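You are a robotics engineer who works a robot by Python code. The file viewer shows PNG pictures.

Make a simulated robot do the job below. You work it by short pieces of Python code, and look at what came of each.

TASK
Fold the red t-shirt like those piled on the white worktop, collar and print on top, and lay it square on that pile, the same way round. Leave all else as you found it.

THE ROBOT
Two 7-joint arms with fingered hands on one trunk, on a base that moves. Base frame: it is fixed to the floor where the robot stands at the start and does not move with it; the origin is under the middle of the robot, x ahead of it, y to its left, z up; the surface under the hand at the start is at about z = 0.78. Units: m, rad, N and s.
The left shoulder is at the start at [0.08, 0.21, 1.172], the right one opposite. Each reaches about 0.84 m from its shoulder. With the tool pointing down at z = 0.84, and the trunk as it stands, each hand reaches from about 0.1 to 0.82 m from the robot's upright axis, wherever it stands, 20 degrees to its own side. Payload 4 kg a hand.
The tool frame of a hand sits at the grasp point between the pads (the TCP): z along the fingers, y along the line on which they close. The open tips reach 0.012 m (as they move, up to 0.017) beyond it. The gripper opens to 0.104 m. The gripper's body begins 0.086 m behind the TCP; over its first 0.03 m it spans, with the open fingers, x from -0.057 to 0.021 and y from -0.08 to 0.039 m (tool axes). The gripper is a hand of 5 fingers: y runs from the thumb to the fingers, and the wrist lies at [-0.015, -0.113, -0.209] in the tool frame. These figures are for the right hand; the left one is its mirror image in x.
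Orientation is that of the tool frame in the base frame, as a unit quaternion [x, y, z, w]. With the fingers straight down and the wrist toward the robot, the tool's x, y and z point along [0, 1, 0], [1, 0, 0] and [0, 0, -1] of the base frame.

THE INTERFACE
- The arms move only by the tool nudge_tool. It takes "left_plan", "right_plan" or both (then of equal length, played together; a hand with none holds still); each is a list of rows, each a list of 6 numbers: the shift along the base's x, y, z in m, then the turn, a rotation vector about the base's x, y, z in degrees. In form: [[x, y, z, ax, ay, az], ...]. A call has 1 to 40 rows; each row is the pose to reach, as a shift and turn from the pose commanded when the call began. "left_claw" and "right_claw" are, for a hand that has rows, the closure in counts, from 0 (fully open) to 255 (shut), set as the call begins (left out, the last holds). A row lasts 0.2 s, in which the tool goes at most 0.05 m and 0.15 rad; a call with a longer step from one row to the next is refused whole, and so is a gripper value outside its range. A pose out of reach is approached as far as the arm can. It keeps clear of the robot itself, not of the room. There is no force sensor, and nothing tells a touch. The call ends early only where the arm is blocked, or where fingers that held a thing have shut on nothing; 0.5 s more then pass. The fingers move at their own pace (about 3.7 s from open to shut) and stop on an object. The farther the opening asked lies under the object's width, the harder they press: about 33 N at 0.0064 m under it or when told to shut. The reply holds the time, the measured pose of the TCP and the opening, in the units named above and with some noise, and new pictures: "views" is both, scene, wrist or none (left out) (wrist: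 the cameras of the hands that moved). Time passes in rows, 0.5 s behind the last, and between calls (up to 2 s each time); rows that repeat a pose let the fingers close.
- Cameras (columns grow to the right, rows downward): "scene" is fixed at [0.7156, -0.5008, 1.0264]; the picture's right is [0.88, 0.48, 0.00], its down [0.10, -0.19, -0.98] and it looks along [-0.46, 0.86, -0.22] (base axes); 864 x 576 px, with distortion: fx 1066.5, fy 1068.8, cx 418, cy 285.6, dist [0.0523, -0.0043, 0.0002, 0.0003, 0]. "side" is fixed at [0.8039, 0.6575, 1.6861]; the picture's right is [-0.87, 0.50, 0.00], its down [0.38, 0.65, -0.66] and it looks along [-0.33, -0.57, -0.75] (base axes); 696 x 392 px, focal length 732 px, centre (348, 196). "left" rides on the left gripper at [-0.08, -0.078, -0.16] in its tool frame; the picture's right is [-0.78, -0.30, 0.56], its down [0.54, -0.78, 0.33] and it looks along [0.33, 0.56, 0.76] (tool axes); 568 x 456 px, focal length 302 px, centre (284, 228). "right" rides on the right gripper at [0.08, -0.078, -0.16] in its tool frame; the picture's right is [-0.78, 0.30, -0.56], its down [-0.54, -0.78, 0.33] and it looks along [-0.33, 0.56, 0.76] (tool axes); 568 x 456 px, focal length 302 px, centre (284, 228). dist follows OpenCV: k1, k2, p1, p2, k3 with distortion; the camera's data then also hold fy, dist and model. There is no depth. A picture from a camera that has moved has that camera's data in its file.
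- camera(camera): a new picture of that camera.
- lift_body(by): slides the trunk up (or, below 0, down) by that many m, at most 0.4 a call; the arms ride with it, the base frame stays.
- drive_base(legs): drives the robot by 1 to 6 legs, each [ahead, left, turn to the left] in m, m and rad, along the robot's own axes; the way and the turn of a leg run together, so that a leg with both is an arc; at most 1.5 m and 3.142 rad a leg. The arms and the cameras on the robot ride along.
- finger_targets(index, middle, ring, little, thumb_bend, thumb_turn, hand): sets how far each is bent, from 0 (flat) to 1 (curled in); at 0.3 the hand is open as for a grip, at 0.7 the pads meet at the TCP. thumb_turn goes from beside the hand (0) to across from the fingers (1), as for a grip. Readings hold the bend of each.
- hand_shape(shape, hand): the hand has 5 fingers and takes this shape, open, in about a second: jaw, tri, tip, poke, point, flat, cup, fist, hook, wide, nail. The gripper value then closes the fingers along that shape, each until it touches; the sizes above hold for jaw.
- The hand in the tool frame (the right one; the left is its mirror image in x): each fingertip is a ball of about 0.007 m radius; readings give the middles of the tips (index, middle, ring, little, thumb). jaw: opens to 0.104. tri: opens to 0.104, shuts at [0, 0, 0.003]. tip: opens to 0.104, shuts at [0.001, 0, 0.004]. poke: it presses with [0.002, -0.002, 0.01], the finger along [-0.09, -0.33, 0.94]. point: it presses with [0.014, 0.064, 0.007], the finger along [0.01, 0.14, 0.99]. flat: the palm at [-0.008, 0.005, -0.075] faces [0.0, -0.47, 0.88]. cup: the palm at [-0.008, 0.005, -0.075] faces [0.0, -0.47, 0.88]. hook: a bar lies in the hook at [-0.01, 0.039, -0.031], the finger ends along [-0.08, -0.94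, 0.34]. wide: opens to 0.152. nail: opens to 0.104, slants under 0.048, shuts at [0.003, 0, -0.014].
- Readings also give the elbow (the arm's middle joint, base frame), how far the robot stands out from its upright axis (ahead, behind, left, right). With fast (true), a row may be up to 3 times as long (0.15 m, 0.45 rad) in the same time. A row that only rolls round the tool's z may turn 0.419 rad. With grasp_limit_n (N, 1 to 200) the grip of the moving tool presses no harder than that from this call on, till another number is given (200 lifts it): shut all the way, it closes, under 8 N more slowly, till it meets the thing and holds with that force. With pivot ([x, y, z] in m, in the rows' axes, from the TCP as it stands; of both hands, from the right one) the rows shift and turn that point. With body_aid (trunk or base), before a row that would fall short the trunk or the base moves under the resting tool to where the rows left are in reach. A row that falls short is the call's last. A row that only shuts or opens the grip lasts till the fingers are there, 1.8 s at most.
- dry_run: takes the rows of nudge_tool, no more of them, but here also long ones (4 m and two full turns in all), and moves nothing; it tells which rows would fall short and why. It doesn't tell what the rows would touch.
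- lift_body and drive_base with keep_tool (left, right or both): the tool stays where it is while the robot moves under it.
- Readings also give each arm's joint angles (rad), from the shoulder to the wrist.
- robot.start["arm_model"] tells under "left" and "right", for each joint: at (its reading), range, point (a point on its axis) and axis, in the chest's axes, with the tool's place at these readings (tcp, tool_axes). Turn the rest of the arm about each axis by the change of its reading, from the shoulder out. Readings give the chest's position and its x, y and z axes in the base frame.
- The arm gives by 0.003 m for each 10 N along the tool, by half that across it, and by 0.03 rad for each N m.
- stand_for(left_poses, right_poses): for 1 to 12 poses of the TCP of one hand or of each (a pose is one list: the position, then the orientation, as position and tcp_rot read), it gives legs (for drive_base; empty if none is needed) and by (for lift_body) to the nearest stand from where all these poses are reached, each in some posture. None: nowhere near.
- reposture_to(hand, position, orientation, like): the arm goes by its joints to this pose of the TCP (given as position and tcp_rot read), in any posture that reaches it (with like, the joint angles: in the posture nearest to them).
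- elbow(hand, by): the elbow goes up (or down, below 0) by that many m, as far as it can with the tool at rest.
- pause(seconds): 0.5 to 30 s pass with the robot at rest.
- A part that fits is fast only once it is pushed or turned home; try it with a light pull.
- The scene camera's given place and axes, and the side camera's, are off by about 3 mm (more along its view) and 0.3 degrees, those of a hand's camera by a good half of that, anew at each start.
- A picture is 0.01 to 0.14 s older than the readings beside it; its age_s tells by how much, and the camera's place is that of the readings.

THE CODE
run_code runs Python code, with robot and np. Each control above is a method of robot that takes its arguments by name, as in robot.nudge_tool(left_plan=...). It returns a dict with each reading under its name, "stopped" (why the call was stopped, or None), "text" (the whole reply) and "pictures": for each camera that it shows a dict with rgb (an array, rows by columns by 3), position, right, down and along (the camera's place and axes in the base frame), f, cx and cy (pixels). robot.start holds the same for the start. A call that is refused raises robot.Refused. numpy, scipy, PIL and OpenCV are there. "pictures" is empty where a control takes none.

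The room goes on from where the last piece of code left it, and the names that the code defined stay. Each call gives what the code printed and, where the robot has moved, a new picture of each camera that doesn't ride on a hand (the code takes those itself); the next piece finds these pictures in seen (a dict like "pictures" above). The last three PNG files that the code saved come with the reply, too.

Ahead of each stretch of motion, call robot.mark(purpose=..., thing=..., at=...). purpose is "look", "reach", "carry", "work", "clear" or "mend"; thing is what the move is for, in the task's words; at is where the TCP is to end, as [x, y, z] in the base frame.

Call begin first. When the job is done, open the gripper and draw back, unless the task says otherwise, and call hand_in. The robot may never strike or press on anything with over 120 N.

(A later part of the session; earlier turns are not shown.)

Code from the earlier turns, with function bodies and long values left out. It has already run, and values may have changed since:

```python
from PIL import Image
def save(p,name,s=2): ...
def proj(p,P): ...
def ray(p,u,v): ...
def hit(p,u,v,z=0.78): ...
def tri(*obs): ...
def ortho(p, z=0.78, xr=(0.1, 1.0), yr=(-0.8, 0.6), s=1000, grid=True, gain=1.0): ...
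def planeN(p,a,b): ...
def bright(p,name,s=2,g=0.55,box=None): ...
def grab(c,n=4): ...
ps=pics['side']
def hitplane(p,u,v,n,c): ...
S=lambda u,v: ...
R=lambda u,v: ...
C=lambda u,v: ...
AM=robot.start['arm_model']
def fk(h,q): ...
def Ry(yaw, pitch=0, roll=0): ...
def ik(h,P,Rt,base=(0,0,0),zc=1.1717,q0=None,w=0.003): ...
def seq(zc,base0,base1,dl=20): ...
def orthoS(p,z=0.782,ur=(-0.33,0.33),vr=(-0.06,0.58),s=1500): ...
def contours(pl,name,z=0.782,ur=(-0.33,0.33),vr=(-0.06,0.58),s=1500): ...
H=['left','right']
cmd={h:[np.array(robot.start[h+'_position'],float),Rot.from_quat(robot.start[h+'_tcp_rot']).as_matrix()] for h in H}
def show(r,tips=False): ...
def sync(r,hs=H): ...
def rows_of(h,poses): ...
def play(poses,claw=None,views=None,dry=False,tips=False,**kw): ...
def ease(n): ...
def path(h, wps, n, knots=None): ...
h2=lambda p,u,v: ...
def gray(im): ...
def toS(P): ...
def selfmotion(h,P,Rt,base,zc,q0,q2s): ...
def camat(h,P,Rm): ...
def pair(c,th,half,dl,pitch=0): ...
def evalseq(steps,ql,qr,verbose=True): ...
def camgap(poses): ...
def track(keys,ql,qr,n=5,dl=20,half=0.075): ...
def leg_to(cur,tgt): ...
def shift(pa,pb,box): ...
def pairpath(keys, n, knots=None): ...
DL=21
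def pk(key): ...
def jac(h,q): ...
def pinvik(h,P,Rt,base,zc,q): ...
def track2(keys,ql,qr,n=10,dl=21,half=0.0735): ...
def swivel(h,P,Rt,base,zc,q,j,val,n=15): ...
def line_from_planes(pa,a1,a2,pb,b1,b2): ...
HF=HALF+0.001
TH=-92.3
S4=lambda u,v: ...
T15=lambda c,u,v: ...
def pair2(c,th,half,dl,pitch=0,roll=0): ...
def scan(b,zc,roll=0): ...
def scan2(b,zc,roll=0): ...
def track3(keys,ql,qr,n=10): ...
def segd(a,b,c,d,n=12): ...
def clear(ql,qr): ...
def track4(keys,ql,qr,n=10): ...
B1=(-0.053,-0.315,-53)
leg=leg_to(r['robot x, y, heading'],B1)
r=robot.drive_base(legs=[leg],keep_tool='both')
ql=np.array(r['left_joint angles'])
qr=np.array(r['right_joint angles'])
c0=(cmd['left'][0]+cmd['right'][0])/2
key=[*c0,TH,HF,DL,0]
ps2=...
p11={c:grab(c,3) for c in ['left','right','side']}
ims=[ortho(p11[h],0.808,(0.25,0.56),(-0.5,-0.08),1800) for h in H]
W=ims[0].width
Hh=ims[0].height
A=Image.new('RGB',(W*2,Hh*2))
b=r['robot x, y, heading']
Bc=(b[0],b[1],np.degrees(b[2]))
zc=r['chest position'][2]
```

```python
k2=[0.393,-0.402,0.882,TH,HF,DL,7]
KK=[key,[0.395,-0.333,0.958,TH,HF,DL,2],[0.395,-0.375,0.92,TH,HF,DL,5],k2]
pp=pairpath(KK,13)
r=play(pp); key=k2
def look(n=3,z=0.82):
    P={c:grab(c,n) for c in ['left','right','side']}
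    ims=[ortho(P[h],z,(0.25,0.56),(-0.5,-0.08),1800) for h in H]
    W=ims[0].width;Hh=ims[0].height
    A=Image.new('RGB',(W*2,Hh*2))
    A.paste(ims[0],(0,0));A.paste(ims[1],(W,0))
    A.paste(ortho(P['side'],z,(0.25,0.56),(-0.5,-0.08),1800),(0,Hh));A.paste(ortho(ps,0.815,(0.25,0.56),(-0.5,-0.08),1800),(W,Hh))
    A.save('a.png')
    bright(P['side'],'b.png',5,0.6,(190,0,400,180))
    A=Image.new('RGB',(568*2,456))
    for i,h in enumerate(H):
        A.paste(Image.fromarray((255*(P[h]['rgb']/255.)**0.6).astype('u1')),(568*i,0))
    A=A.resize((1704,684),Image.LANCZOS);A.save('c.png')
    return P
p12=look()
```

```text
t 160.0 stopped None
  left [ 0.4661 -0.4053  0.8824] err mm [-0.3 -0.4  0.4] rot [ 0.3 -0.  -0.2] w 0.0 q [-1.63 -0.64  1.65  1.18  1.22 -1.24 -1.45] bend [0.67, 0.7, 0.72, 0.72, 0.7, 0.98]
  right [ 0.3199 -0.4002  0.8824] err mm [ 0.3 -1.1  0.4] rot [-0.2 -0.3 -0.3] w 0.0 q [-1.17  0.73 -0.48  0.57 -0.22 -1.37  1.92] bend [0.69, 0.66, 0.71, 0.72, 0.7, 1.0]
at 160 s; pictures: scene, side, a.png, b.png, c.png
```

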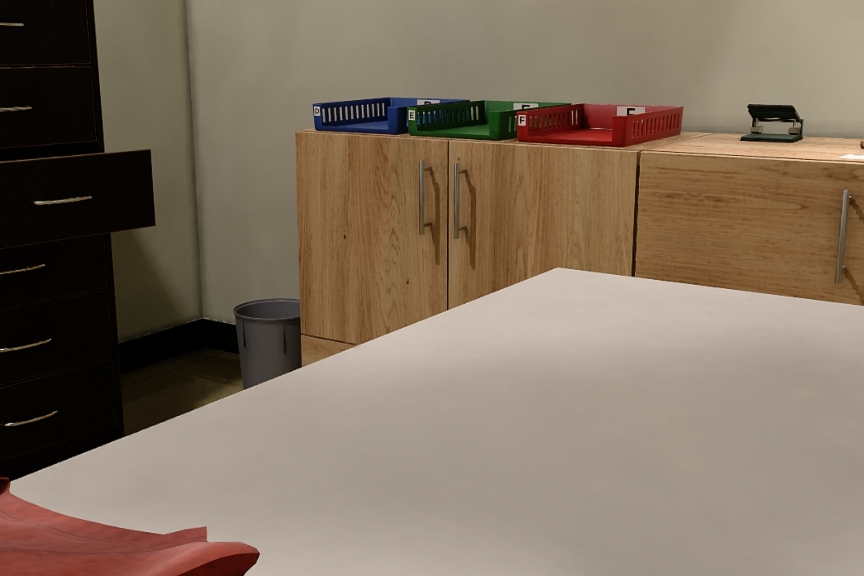

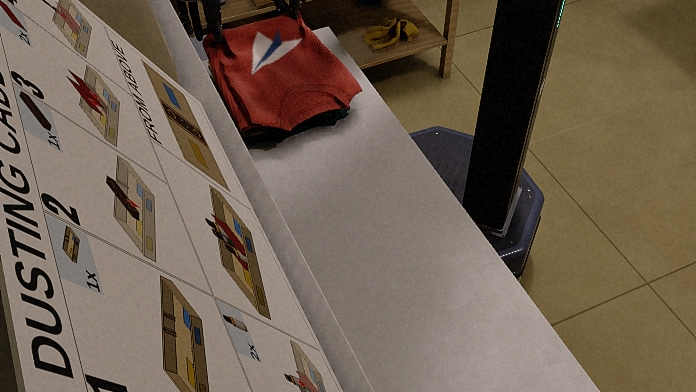

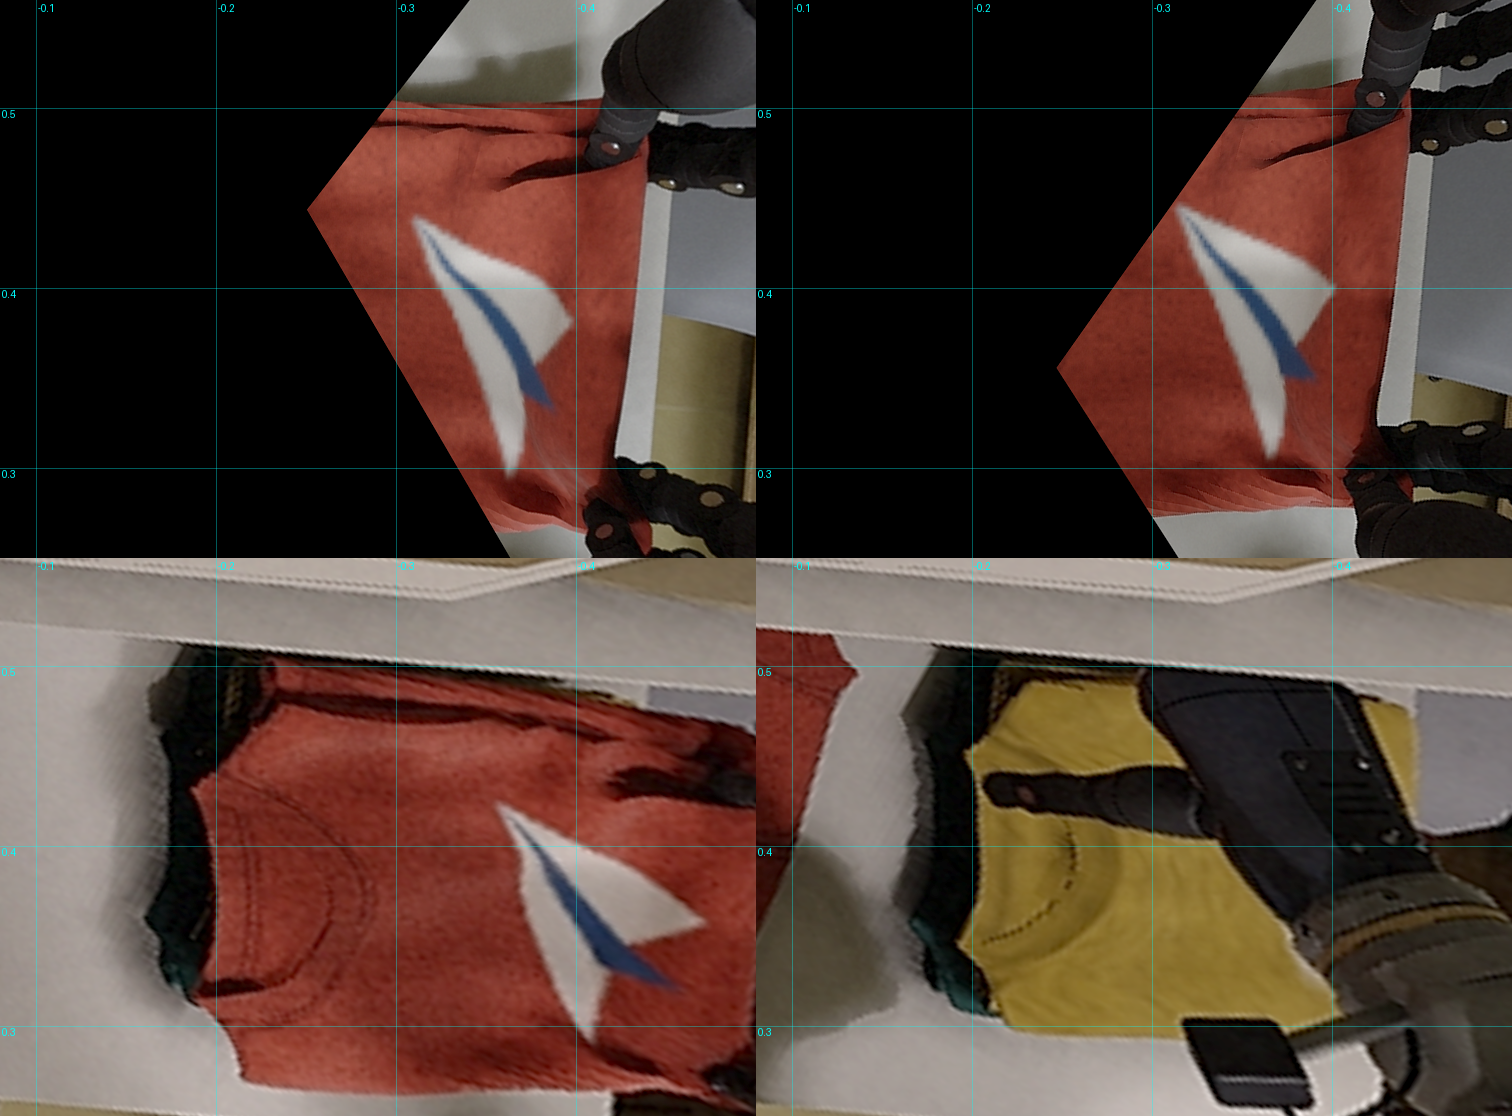

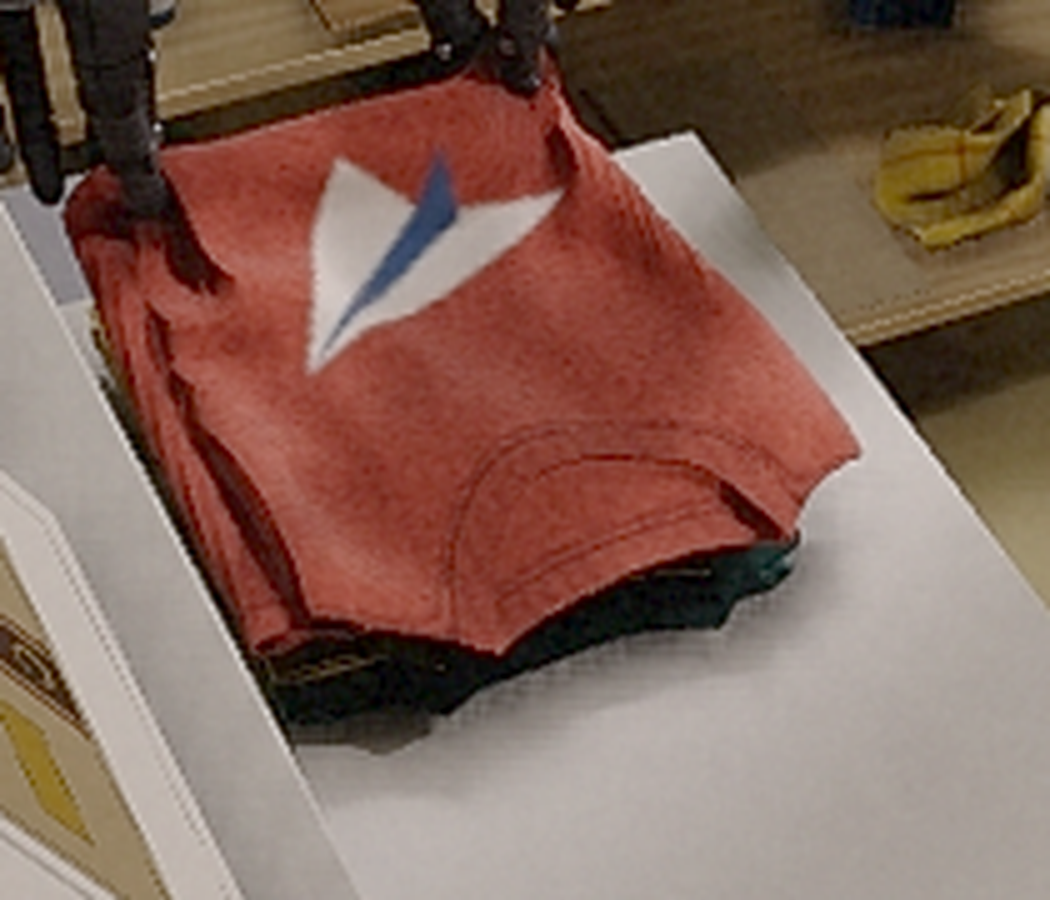

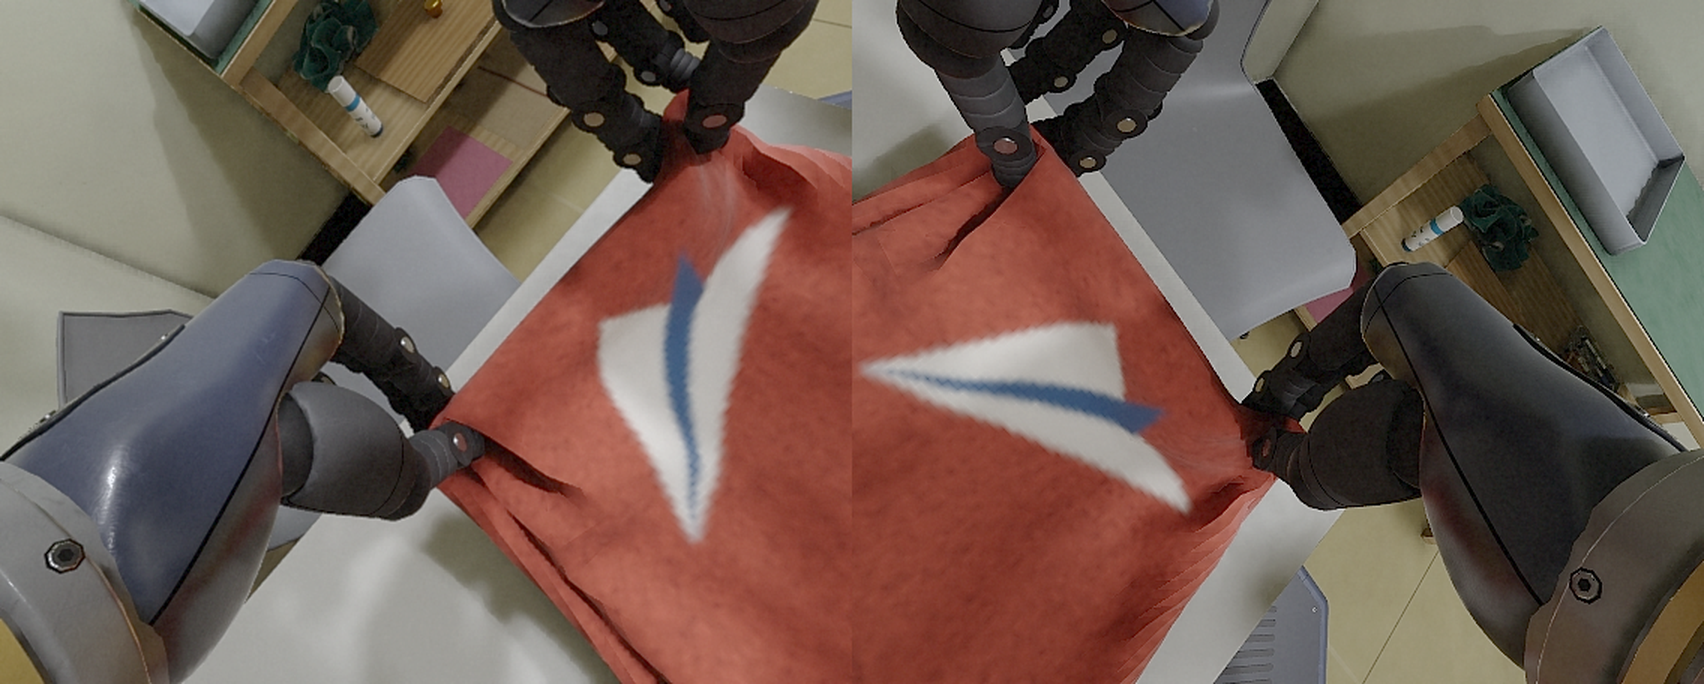

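```python
psc=grab('scene',4)
bright(psc,'a.png',4,0.7,(0,450,320,576))
def sp(u,v): return (190+u/5-0.4,v/5-0.4)
for nm,(u,v) in {'near tip':(797,540),'far tip':(500,655),'near sh':(860,453),'far sh':(308,620),'hem far':(255,650)}.items():
    print(nm,[hit(p12['side'],*sp(u,v),z).round(3).tolist() for z in (0.82,0.835,0.85)])
for (u,v) in [(206,528),(258,552)]:
    print([hit(psc,u,v,z).round(3).tolist() for z in (0.82,0.83,0.84,0.85)])
```

```text
near tip [[0.314, -0.185, 0.82], [0.322, -0.171, 0.835], [0.331, -0.156, 0.85]]
far tip [[0.432, -0.185, 0.82], [0.438, -0.171, 0.835], [0.445, -0.156, 0.85]]
near sh [[0.271, -0.215, 0.82], [0.28, -0.2, 0.835], [0.289, -0.185, 0.85]]
far sh [[0.481, -0.235, 0.82], [0.487, -0.219, 0.835], [0.493, -0.204, 0.85]]
hem far [[0.504, -0.23, 0.82], [0.509, -0.215, 0.835], [0.514, -0.199, 0.85]]
[[0.427, -0.162, 0.82], [0.441, -0.179, 0.83], [0.455, -0.195, 0.84], [0.469, -0.212, 0.85]]
[[0.461, -0.17, 0.82], [0.473, -0.186, 0.83], [0.485, -0.202, 0.84], [0.498, -0.218, 0.85]]
at 160 s; pictures: a.png
```

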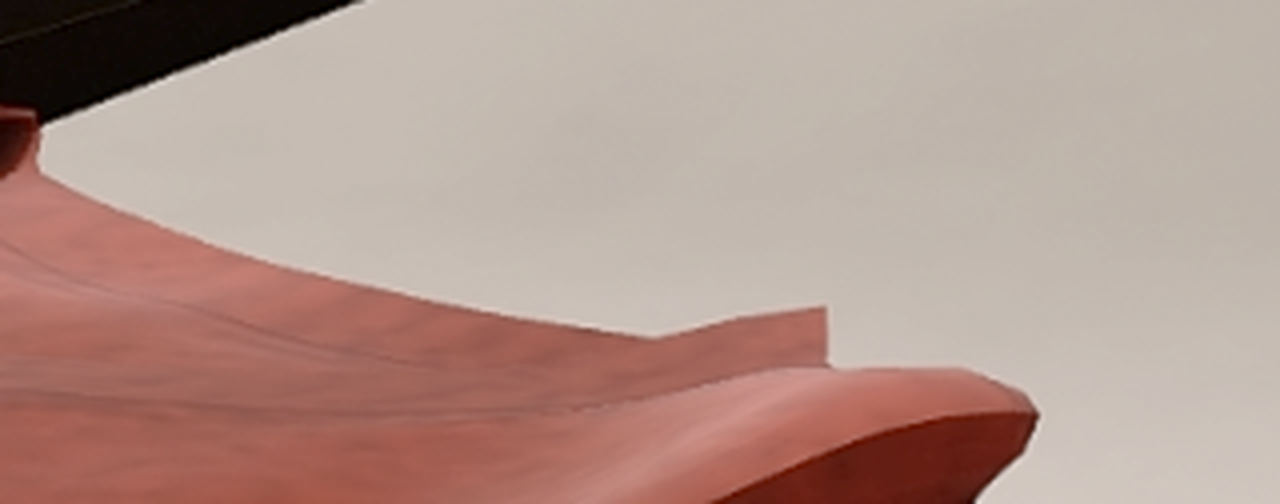

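```python
k3=[0.391,-0.422,0.843,TH,HF,DL,9]
pp=pairpath([key,[0.392,-0.415,0.862,TH,HF,DL,8],k3],6)
r=play(pp); key=k3
p13=look(z=0.83)
```

```text
t 161.7 stopped None
  left [ 0.4639 -0.4253  0.8445] err mm [-0.5 -0.4  1.5] rot [-0.2 -0.1  0.3] w 0.0 q [-1.78 -0.62  1.67  1.02  1.22 -1.13 -1.46] bend [0.67, 0.7, 0.72, 0.72, 0.7, 0.98]
  right [ 0.3181 -0.4195  0.8451] err mm [ 0.5 -0.4  2.1] rot [-0.2 -0.3 -0.1] w 0.0 q [-1.14  0.72 -0.47  0.47 -0.22 -1.22  1.93] bend [0.68, 0.65, 0.71, 0.72, 0.7, 1.0]
at 162 s; pictures: scene, side, a.png, b.png, c.png
```

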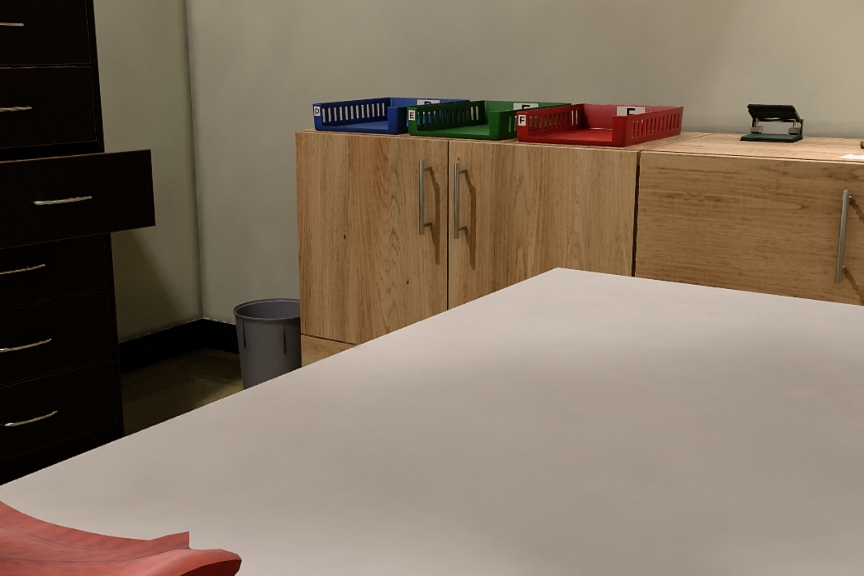

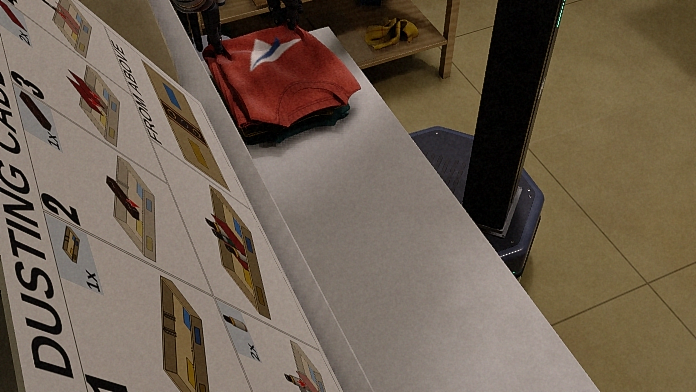

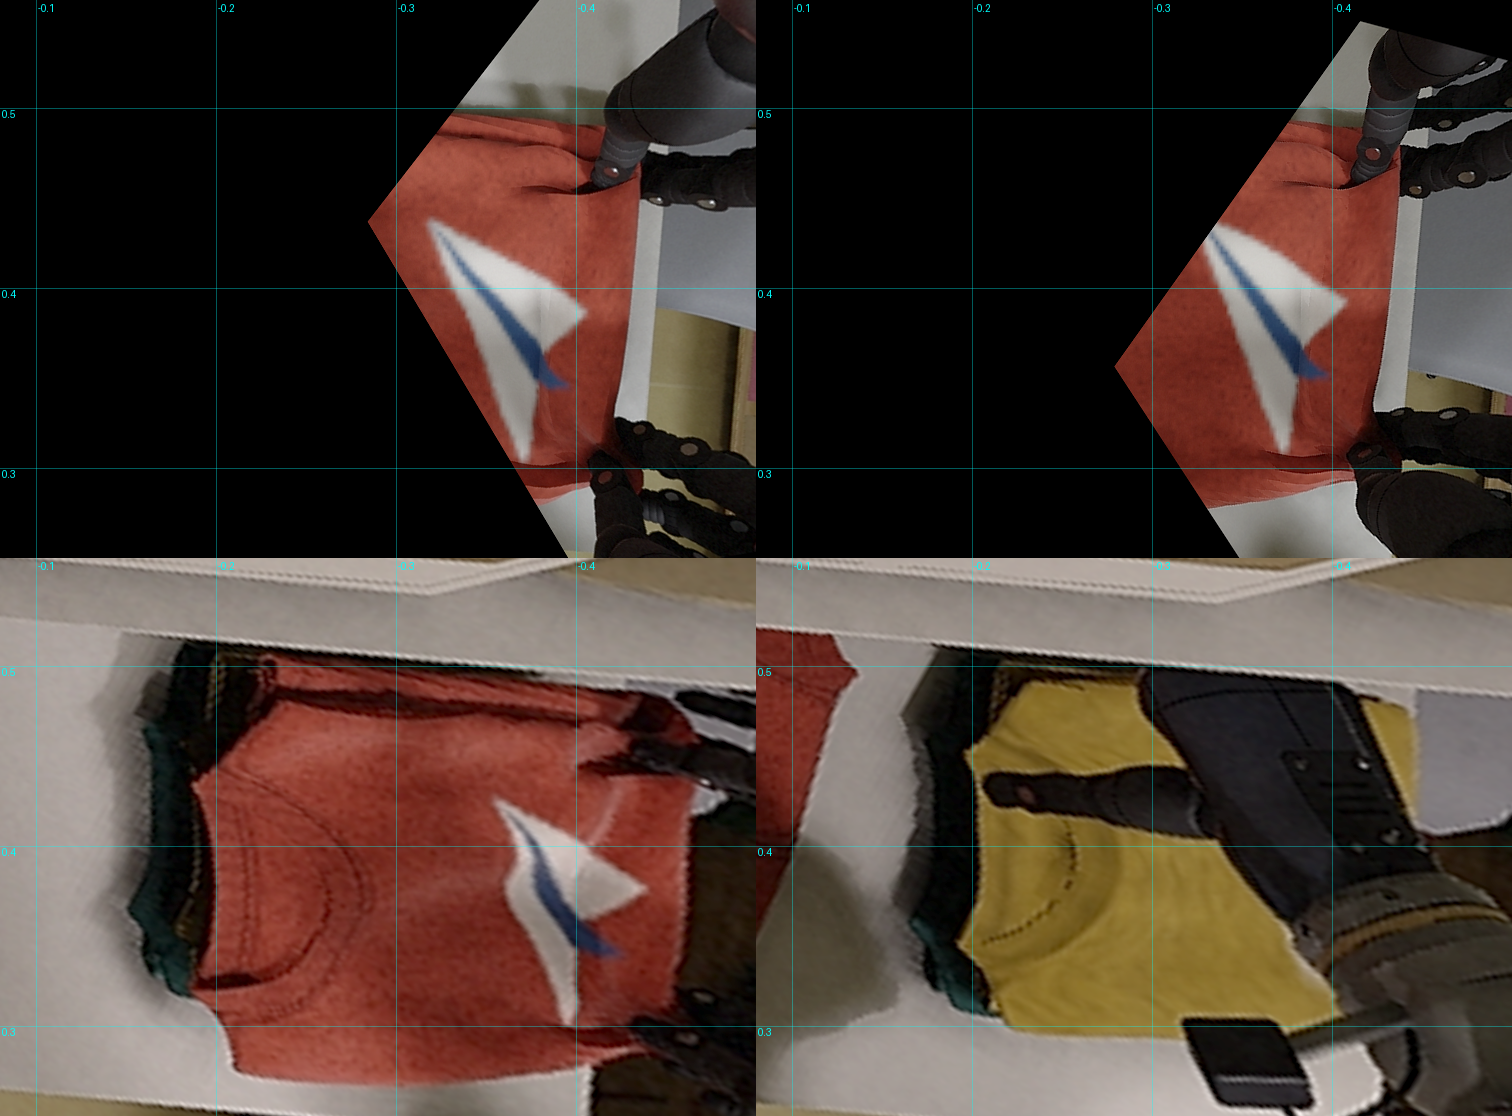

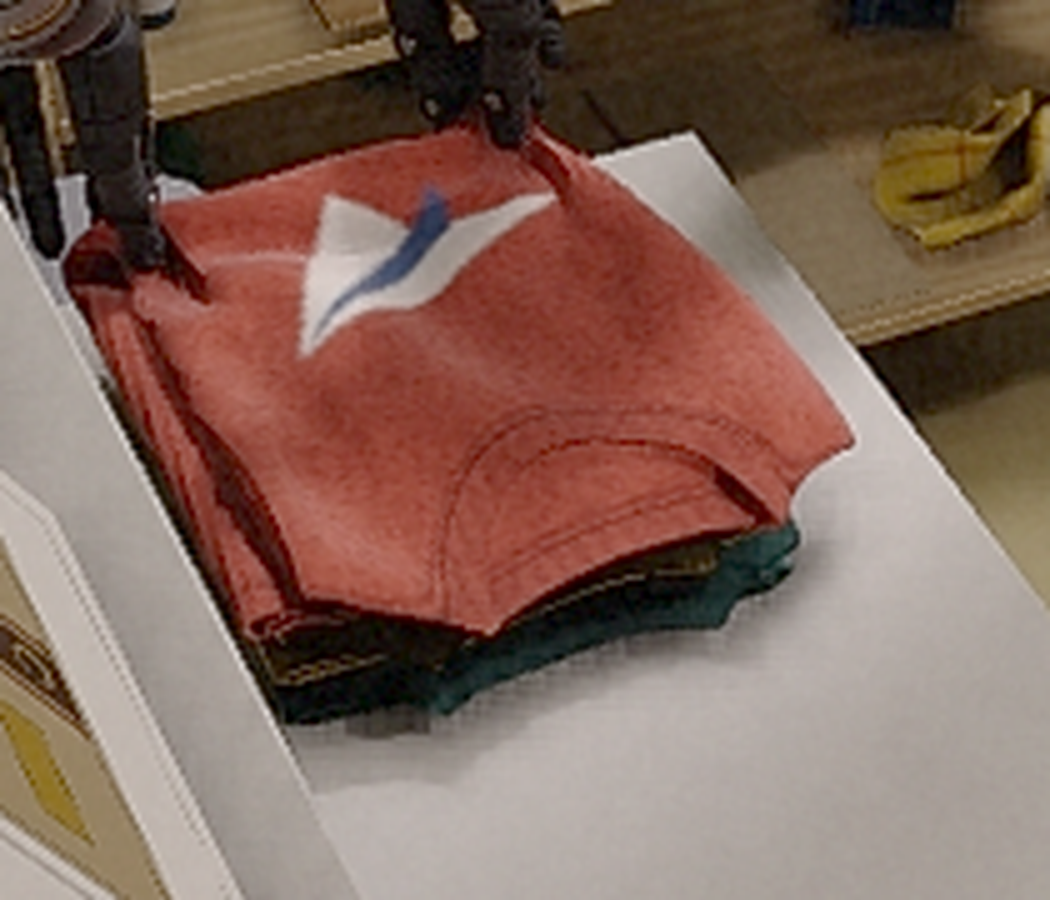

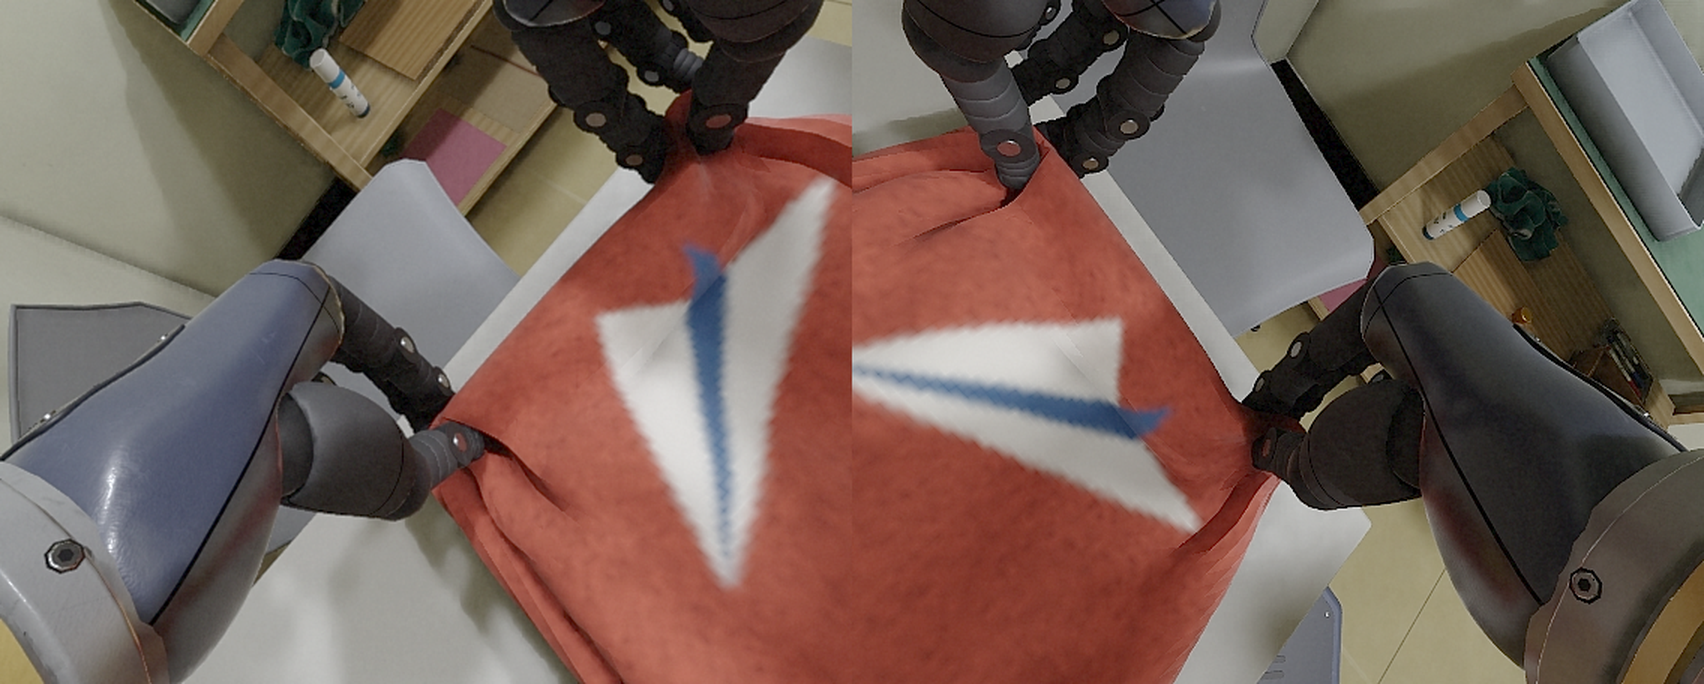

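```python
up=[0.391,-0.40,0.95,TH,HF+0.004,DL,0]
robot.mark(purpose='clear',thing='red t-shirt',at=[0.391,-0.40,0.95])
first={h:[(cmd[h][0]+np.array([0,0,0.0014*(i+1)]),cmd[h][1]) for i in range(5)] for h in H}
k4=list(key);k4[2]+=0.007
rest=pairpath([k4,[0.391,-0.422,0.885,TH,HF,DL,7],up],9)
pp={h:first[h]+rest[h] for h in H}
print(camgap(pp))
d=robot.dry_run(**{h+'_plan':rows_of(h,pp[h]) for h in H}); print(d['text'][:300])
if d['text'].startswith('every row'):
    r=play(pp,claw=130); key=up
    p14=look(z=0.83)
```

```text
0.054
every row is in reach
left fingertips at the last pose, as now bent (base frame): [[0.459, -0.408, 0.945], [0.471, -0.411, 0.946], [0.492, -0.414, 0.95], [0.506, -0.422, 0.962], [0.463, -0.392, 0.947]]
right fingertips at the last pose, as now bent (base frame): [[0.32, -0.401, 0.945], [0.307, -0.41
t 165.7 stopped None
  left [ 0.4668 -0.4042  0.9495] err mm [-1.6 -1.1 -0.5] rot [ 0.  -0.   0.1] w 0.0518 q [-1.5  -0.67  1.68  1.37  1.31 -1.36 -1.44] bend [0.5, 0.5, 0.5, 0.5, 0.5, 1.0]
  right [ 0.3116 -0.398   0.9498] err mm [-2.  -1.1 -0.2] rot [ 0.3  0.1 -0.1] w 0.0509 q [-1.17  0.74 -0.5   0.78 -0.28 -1.64  1.86] bend [0.5, 0.5, 0.5, 0.5, 0.5, 1.0]
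at 166 s; pictures: scene, side, a.png, b.png, c.png
```

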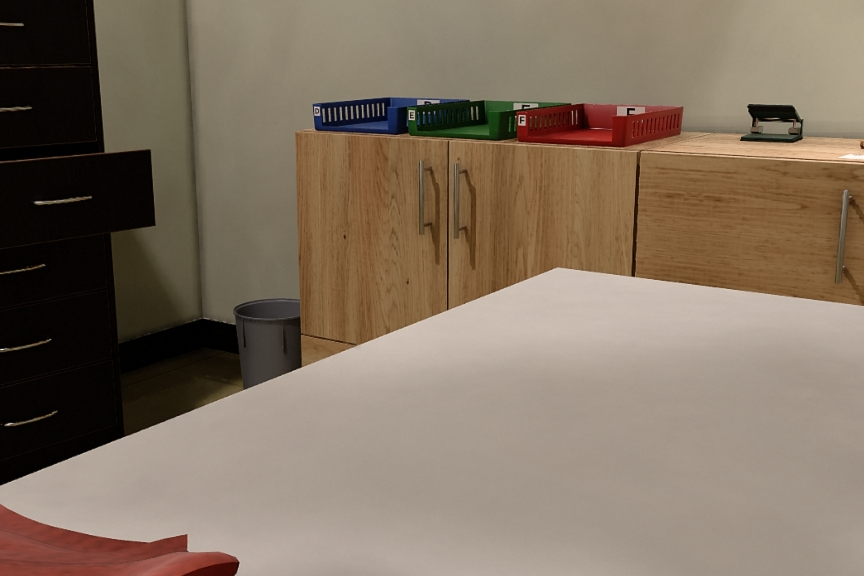

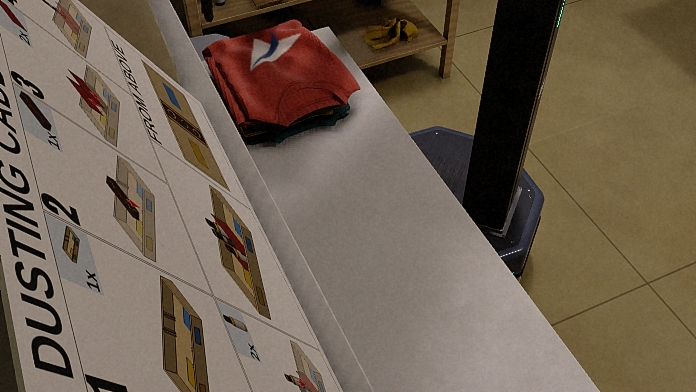

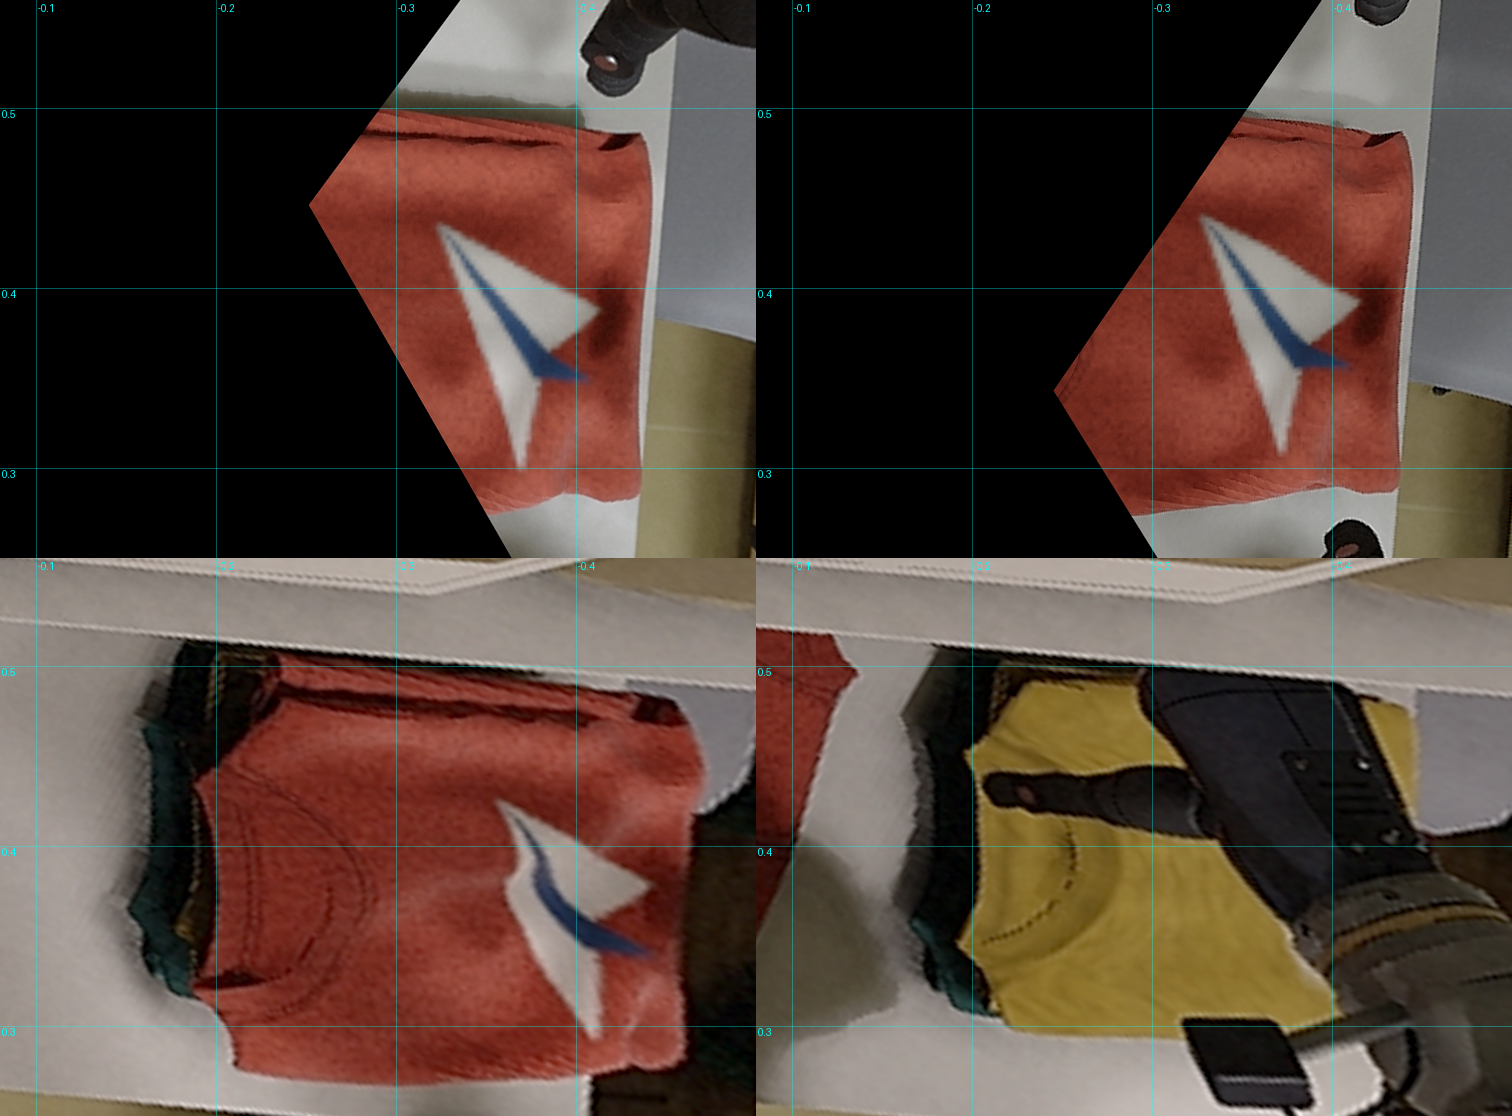

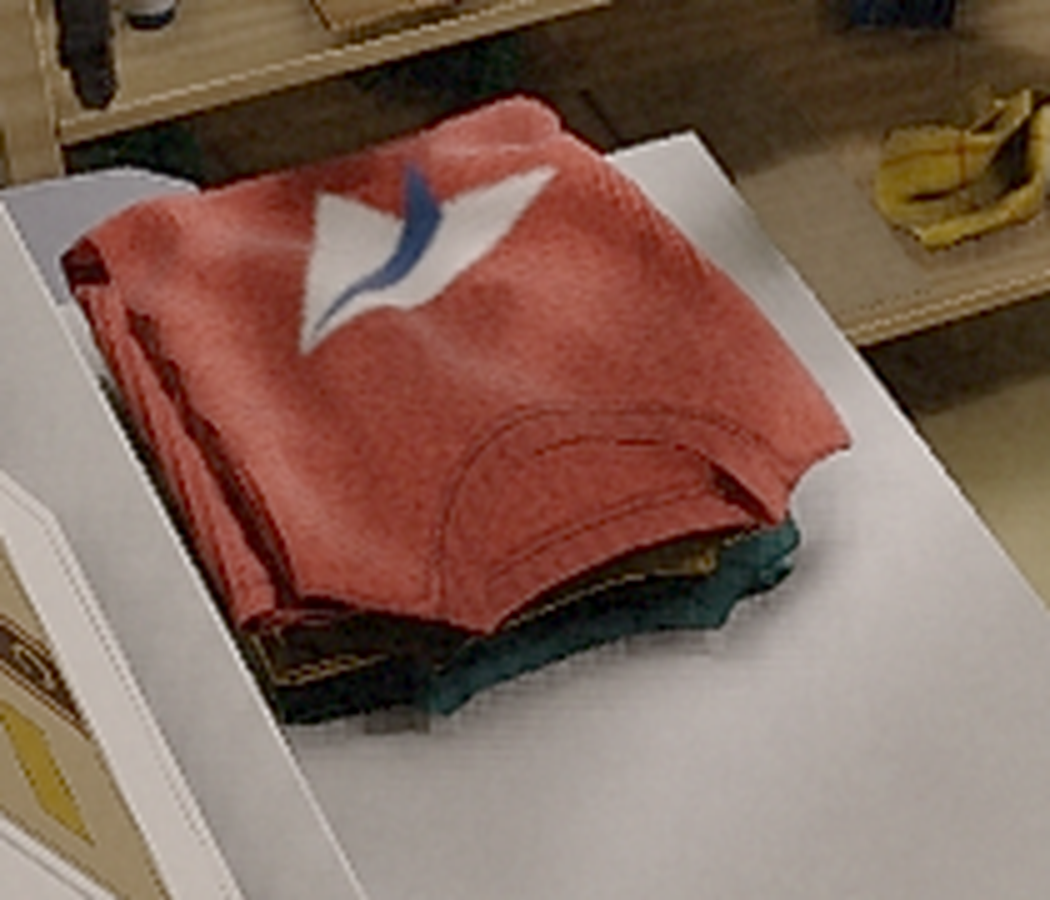

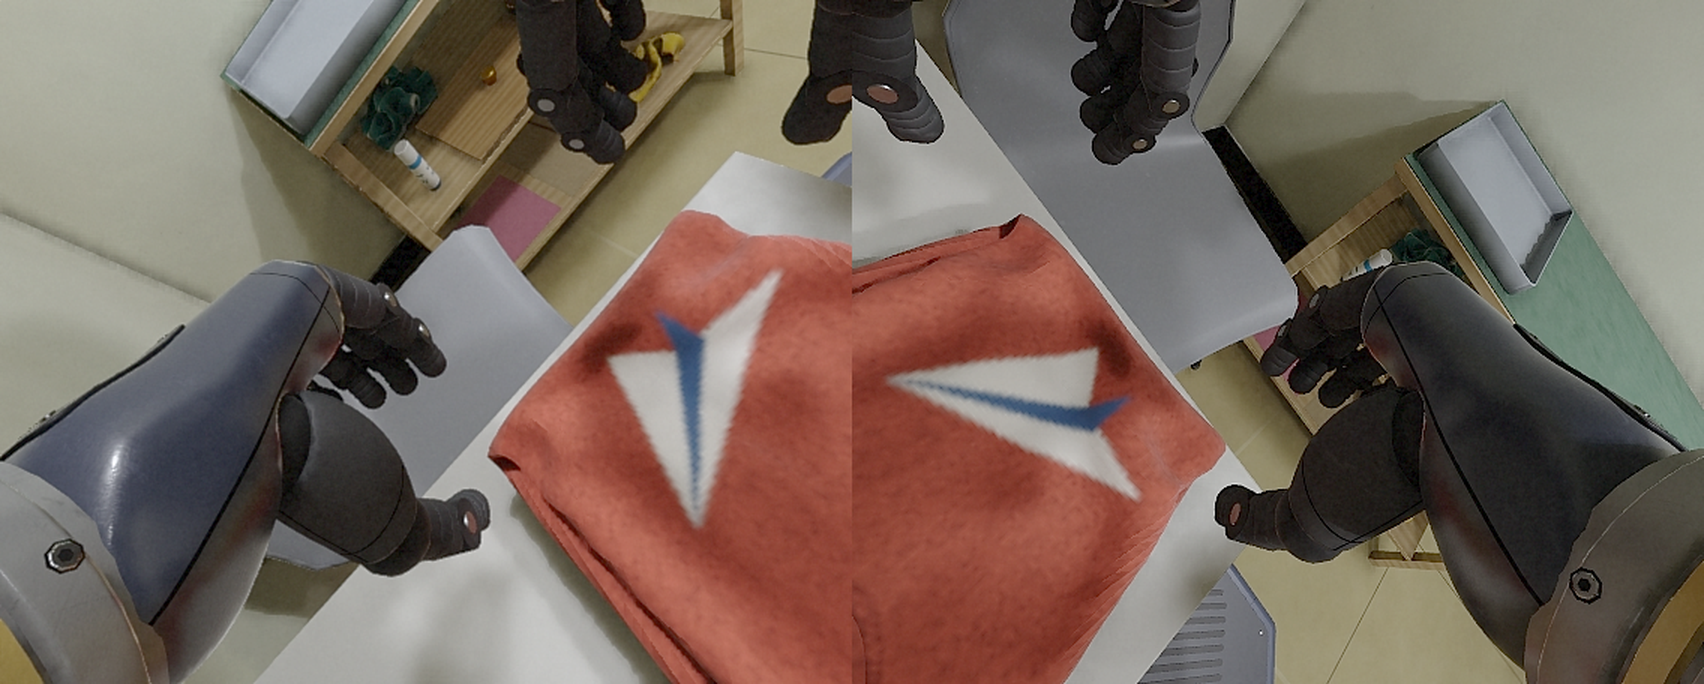

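```python
def cl(u,v): return (p14['left'],u/1.5-0.17,v/1.5-0.17)
def cr(u,v): return (p14['right'],(u-852)/1.5-0.17,v/1.5-0.17)
def cs(u,v): return (p14['side'],*sp(u,v))
pts={'nose':[cl(699,528),cr(886,381),cs(302,354)],
'wing far':[cl(609,358),cr(1098,348),cs(318,192)],
'wing near':[cl(780,271),cr(1139,500),cs(556,171)],
'blue tail':[cl(658,314),cr(1130,398),cs(412,163)],
'notch':[cl(702,335),cr(1095,430),cs(442,212)],
'far fold corner':[cl(489,455),cr(1020,214),cs(65,255)],
'near fold corner':[cl(690,211),cr(1225,445),cs(525,95)]}
for k,o in pts.items():
    X,e=tri(*o); X2,e2=tri(*o[:2]); print(k,X.round(3),np.round(e,4),X2.round(3))
sc=seen['scene']
print('far tip',tri(cs(487,635),(sc,187,535)))
print('far sh',tri(cs(300,600),(sc,239,562)))
# same side-camera crop now and at the start
A=Image.new('RGB',(1680,720))
for i,p in enumerate([ps,p14['side']]):
    A.paste(Image.fromarray((255*(p['rgb']/255.)**0.55).astype('u1')).crop((190,0,400,180)).resize((840,720),Image.LANCZOS),(840*i,0))
A.save('a.png')
```

```text
nose [ 0.435 -0.323  0.856] [0.0025 0.0025 0.0033] [ 0.435 -0.323  0.849]
wing far [ 0.391 -0.403  0.859] [0.0022 0.0021 0.0026] [ 0.39  -0.406  0.851]
wing near [ 0.316 -0.361  0.868] [0.0012 0.0011 0.0002] [ 0.314 -0.362  0.864]
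blue tail [ 0.358 -0.394  0.866] [0.0019 0.0018 0.0008] [ 0.357 -0.397  0.857]
notch [ 0.357 -0.372  0.858] [0.001  0.0009 0.0012] [ 0.356 -0.372  0.856]
far fold corner [ 0.483 -0.431  0.845] [0.0026 0.0019 0.0038] [ 0.483 -0.432  0.839]
near fold corner [ 0.299 -0.418  0.861] [0.0022 0.0021 0.0007] [ 0.297 -0.42   0.858]
far tip (array([ 0.43616372, -0.18636825,  0.82966434]), [0.0008800368968962106, 0.0008800368968961682])
far sh (array([ 0.48918379, -0.21894177,  0.84479641]), [0.00045120857060437336, 0.00045120857060443684])
at 166 s; pictures: a.png
```

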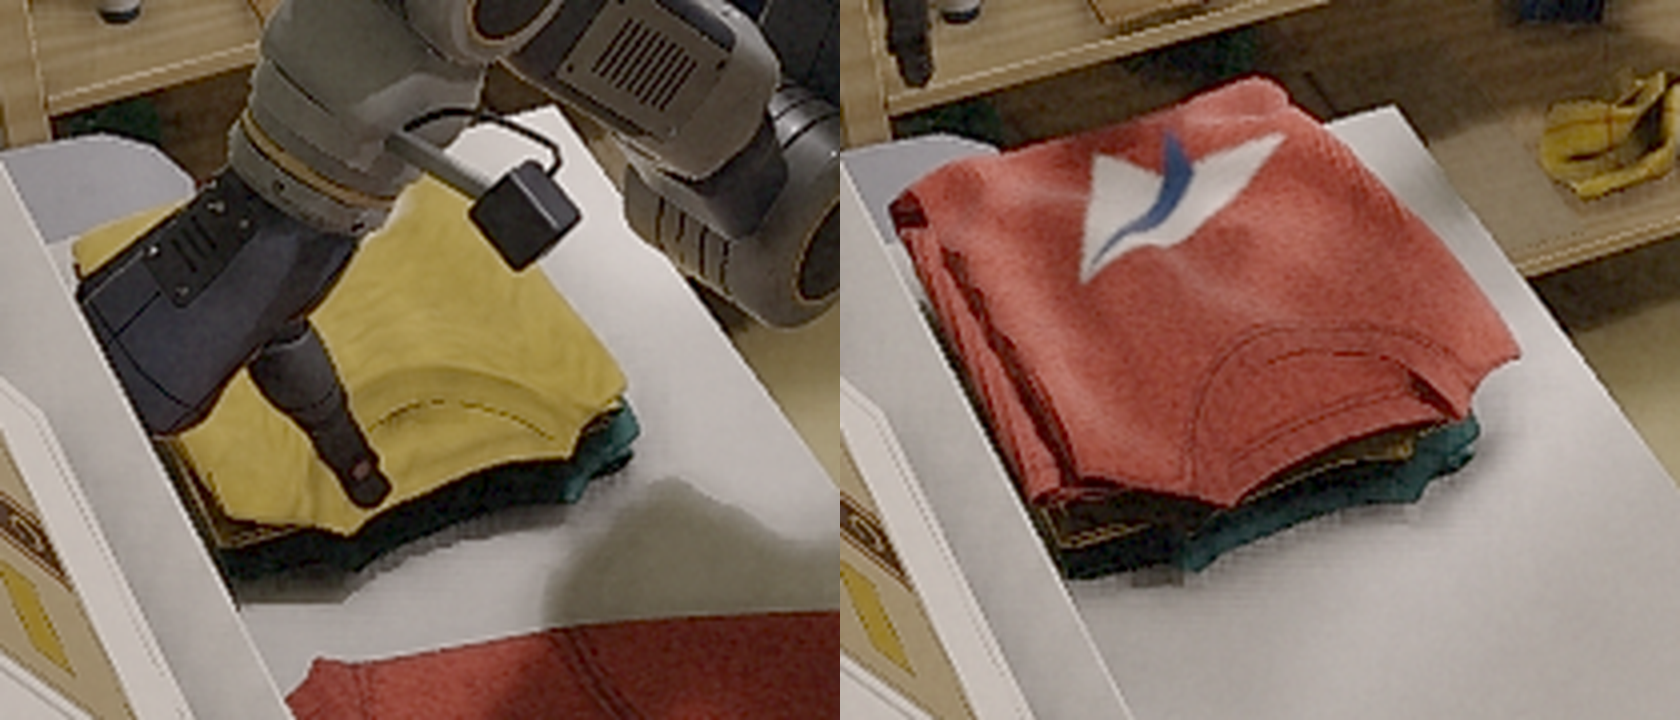

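```python
b=r['robot x, y, heading'];Bc=np.array((b[0],b[1],np.degrees(b[2])));zc=r['chest position'][2]
ql=np.array(r['left_joint angles']);qr=np.array(r['right_joint angles'])
def sim(pp):
    a,bq=ql.copy(),qr.copy(); m=[9,9,0,0,9]
    for (L_,R_) in zip(pp['left'],pp['right']):
        a,el,ml=pinvik('left',*L_,Bc,zc,a); bq,er,mr=pinvik('right',*R_,Bc,zc,bq)
        m=[min(m[0],ml),min(m[1],mr),max(m[2],el),max(m[3],er),min(m[4],clear(a,bq))]
    print(a.round(2),bq.round(2),np.round(m,3),camgap(pp))
for Lt,Rt_ in [(((0.31,-0.23,1.02),-100),((0.19,-0.48,1.0),-20)),(((0.33,-0.24,1.02),-105),((0.2,-0.5,1.0),-30))]:
    pp={'left':path('left',[(np.array(Lt[0]),Ry(Lt[1]))],16),'right':path('right',[(np.array(Rt_[0]),Ry(Rt_[1]))],16)}
    sim(pp)
    d=robot.dry_run(**{h+'_plan':rows_of(h,pp[h]) for h in H}); print(d['text'][:250])
```

```text
[-0.22 -0.82  1.13  2.01  1.37 -1.58 -1.56] [-0.53 -0.04 -0.58  1.87 -0.35 -1.28  0.54] [0.329 0.362 0.001 0.001 0.163] 0.062
every row is in reach
left fingertips at the last pose, as now bent (base frame): [[0.297, -0.262, 1.016], [0.314, -0.265, 1.016], [0.33, -0.268, 1.02], [0.345, -0.273, 1.032], [0.315, -0.197, 1.018]]
right fingertips at the last pose, as now bent (b
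[-0.38 -0.77  1.22  1.96  1.36 -1.63 -1.56] [-0.54  0.03 -0.58  1.82 -0.41 -1.35  0.72] [0.38  0.358 0.001 0.001 0.163] 0.063
every row is in reach
left fingertips at the last pose, as now bent (base frame): [[0.314, -0.271, 1.016], [0.331, -0.275, 1.016], [0.346, -0.28, 1.02], [0.361, -0.286, 1.032], [0.337, -0.208, 1.018]]
right fingertips at the last pose, as now bent (b
at 166 s; pictures: scene, side
```

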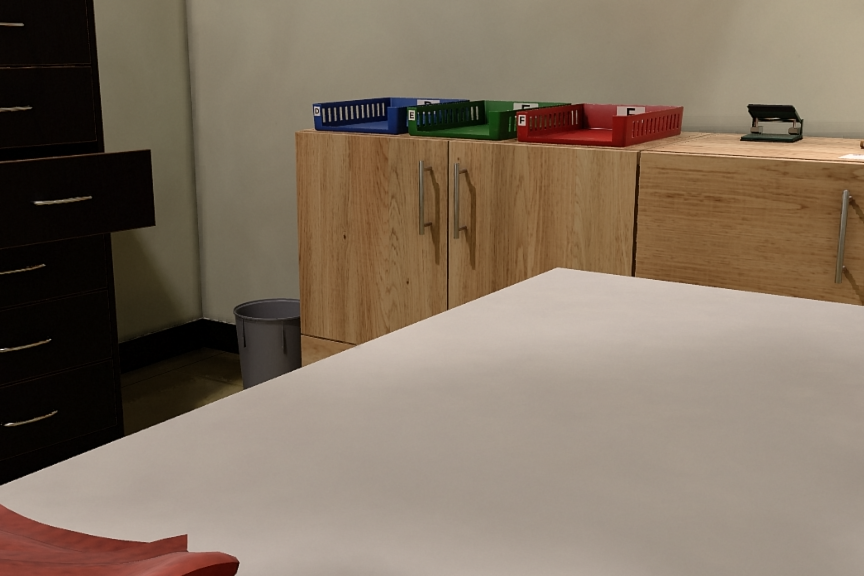

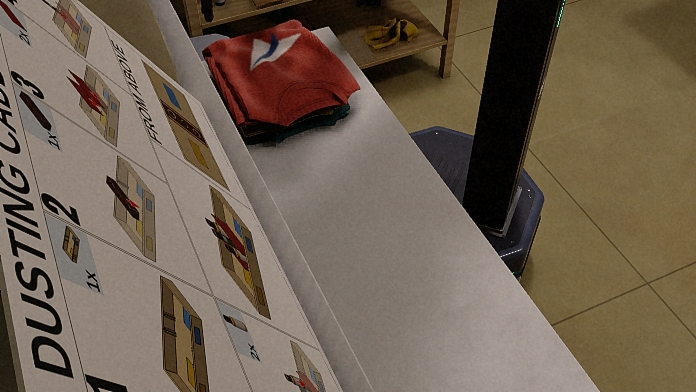

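```python
pp={'left':path('left',[(np.array((0.31,-0.22,1.02)),Ry(-100))],14),'right':path('right',[(np.array((0.19,-0.48,1.0)),Ry(-20))],14)}
robot.mark(purpose='clear',thing='red t-shirt on the pile',at=[0.19,-0.48,1.0])
r=play(pp,claw=0)
p15={c:grab(c,4) for c in ['left','right','side']}
A=Image.new('RGB',(568*2,456))
for i,h in enumerate(H):
    A.paste(Image.fromarray((255*(p15[h]['rgb']/255.)**0.6).astype('u1')),(568*i,0))
A=A.resize((1704,684),Image.LANCZOS);A.save('c.png')
ims=[ortho(p15[h],0.845,(0.22,0.56),(-0.5,-0.12),2000) for h in H]
A=Image.new('RGB',(ims[0].width*2,ims[0].height));A.paste(ims[0],(0,0));A.paste(ims[1],(ims[0].width,0));A.save('a.png')
```

```text
t 169.5 stopped None
  left [ 0.3084 -0.22    1.0198] err mm [-1.6  0.  -0.2] rot [-0.  -0.1  0. ] w 0.1037 q [-0.19 -0.84  1.15  2.    1.39 -1.59 -1.61] bend [0.3, 0.3, 0.3, 0.31, 0.3, 0.97]
  right [ 0.1877 -0.4811  0.9999] err mm [-2.3 -1.1 -0.1] rot [-0.2  0.  -0.2] w 0.099 q [-0.56 -0.05 -0.56  1.88 -0.36 -1.28  0.54] bend [0.3, 0.3, 0.3, 0.3, 0.33, 0.97]
at 170 s; pictures: scene, side, c.png, a.png
```

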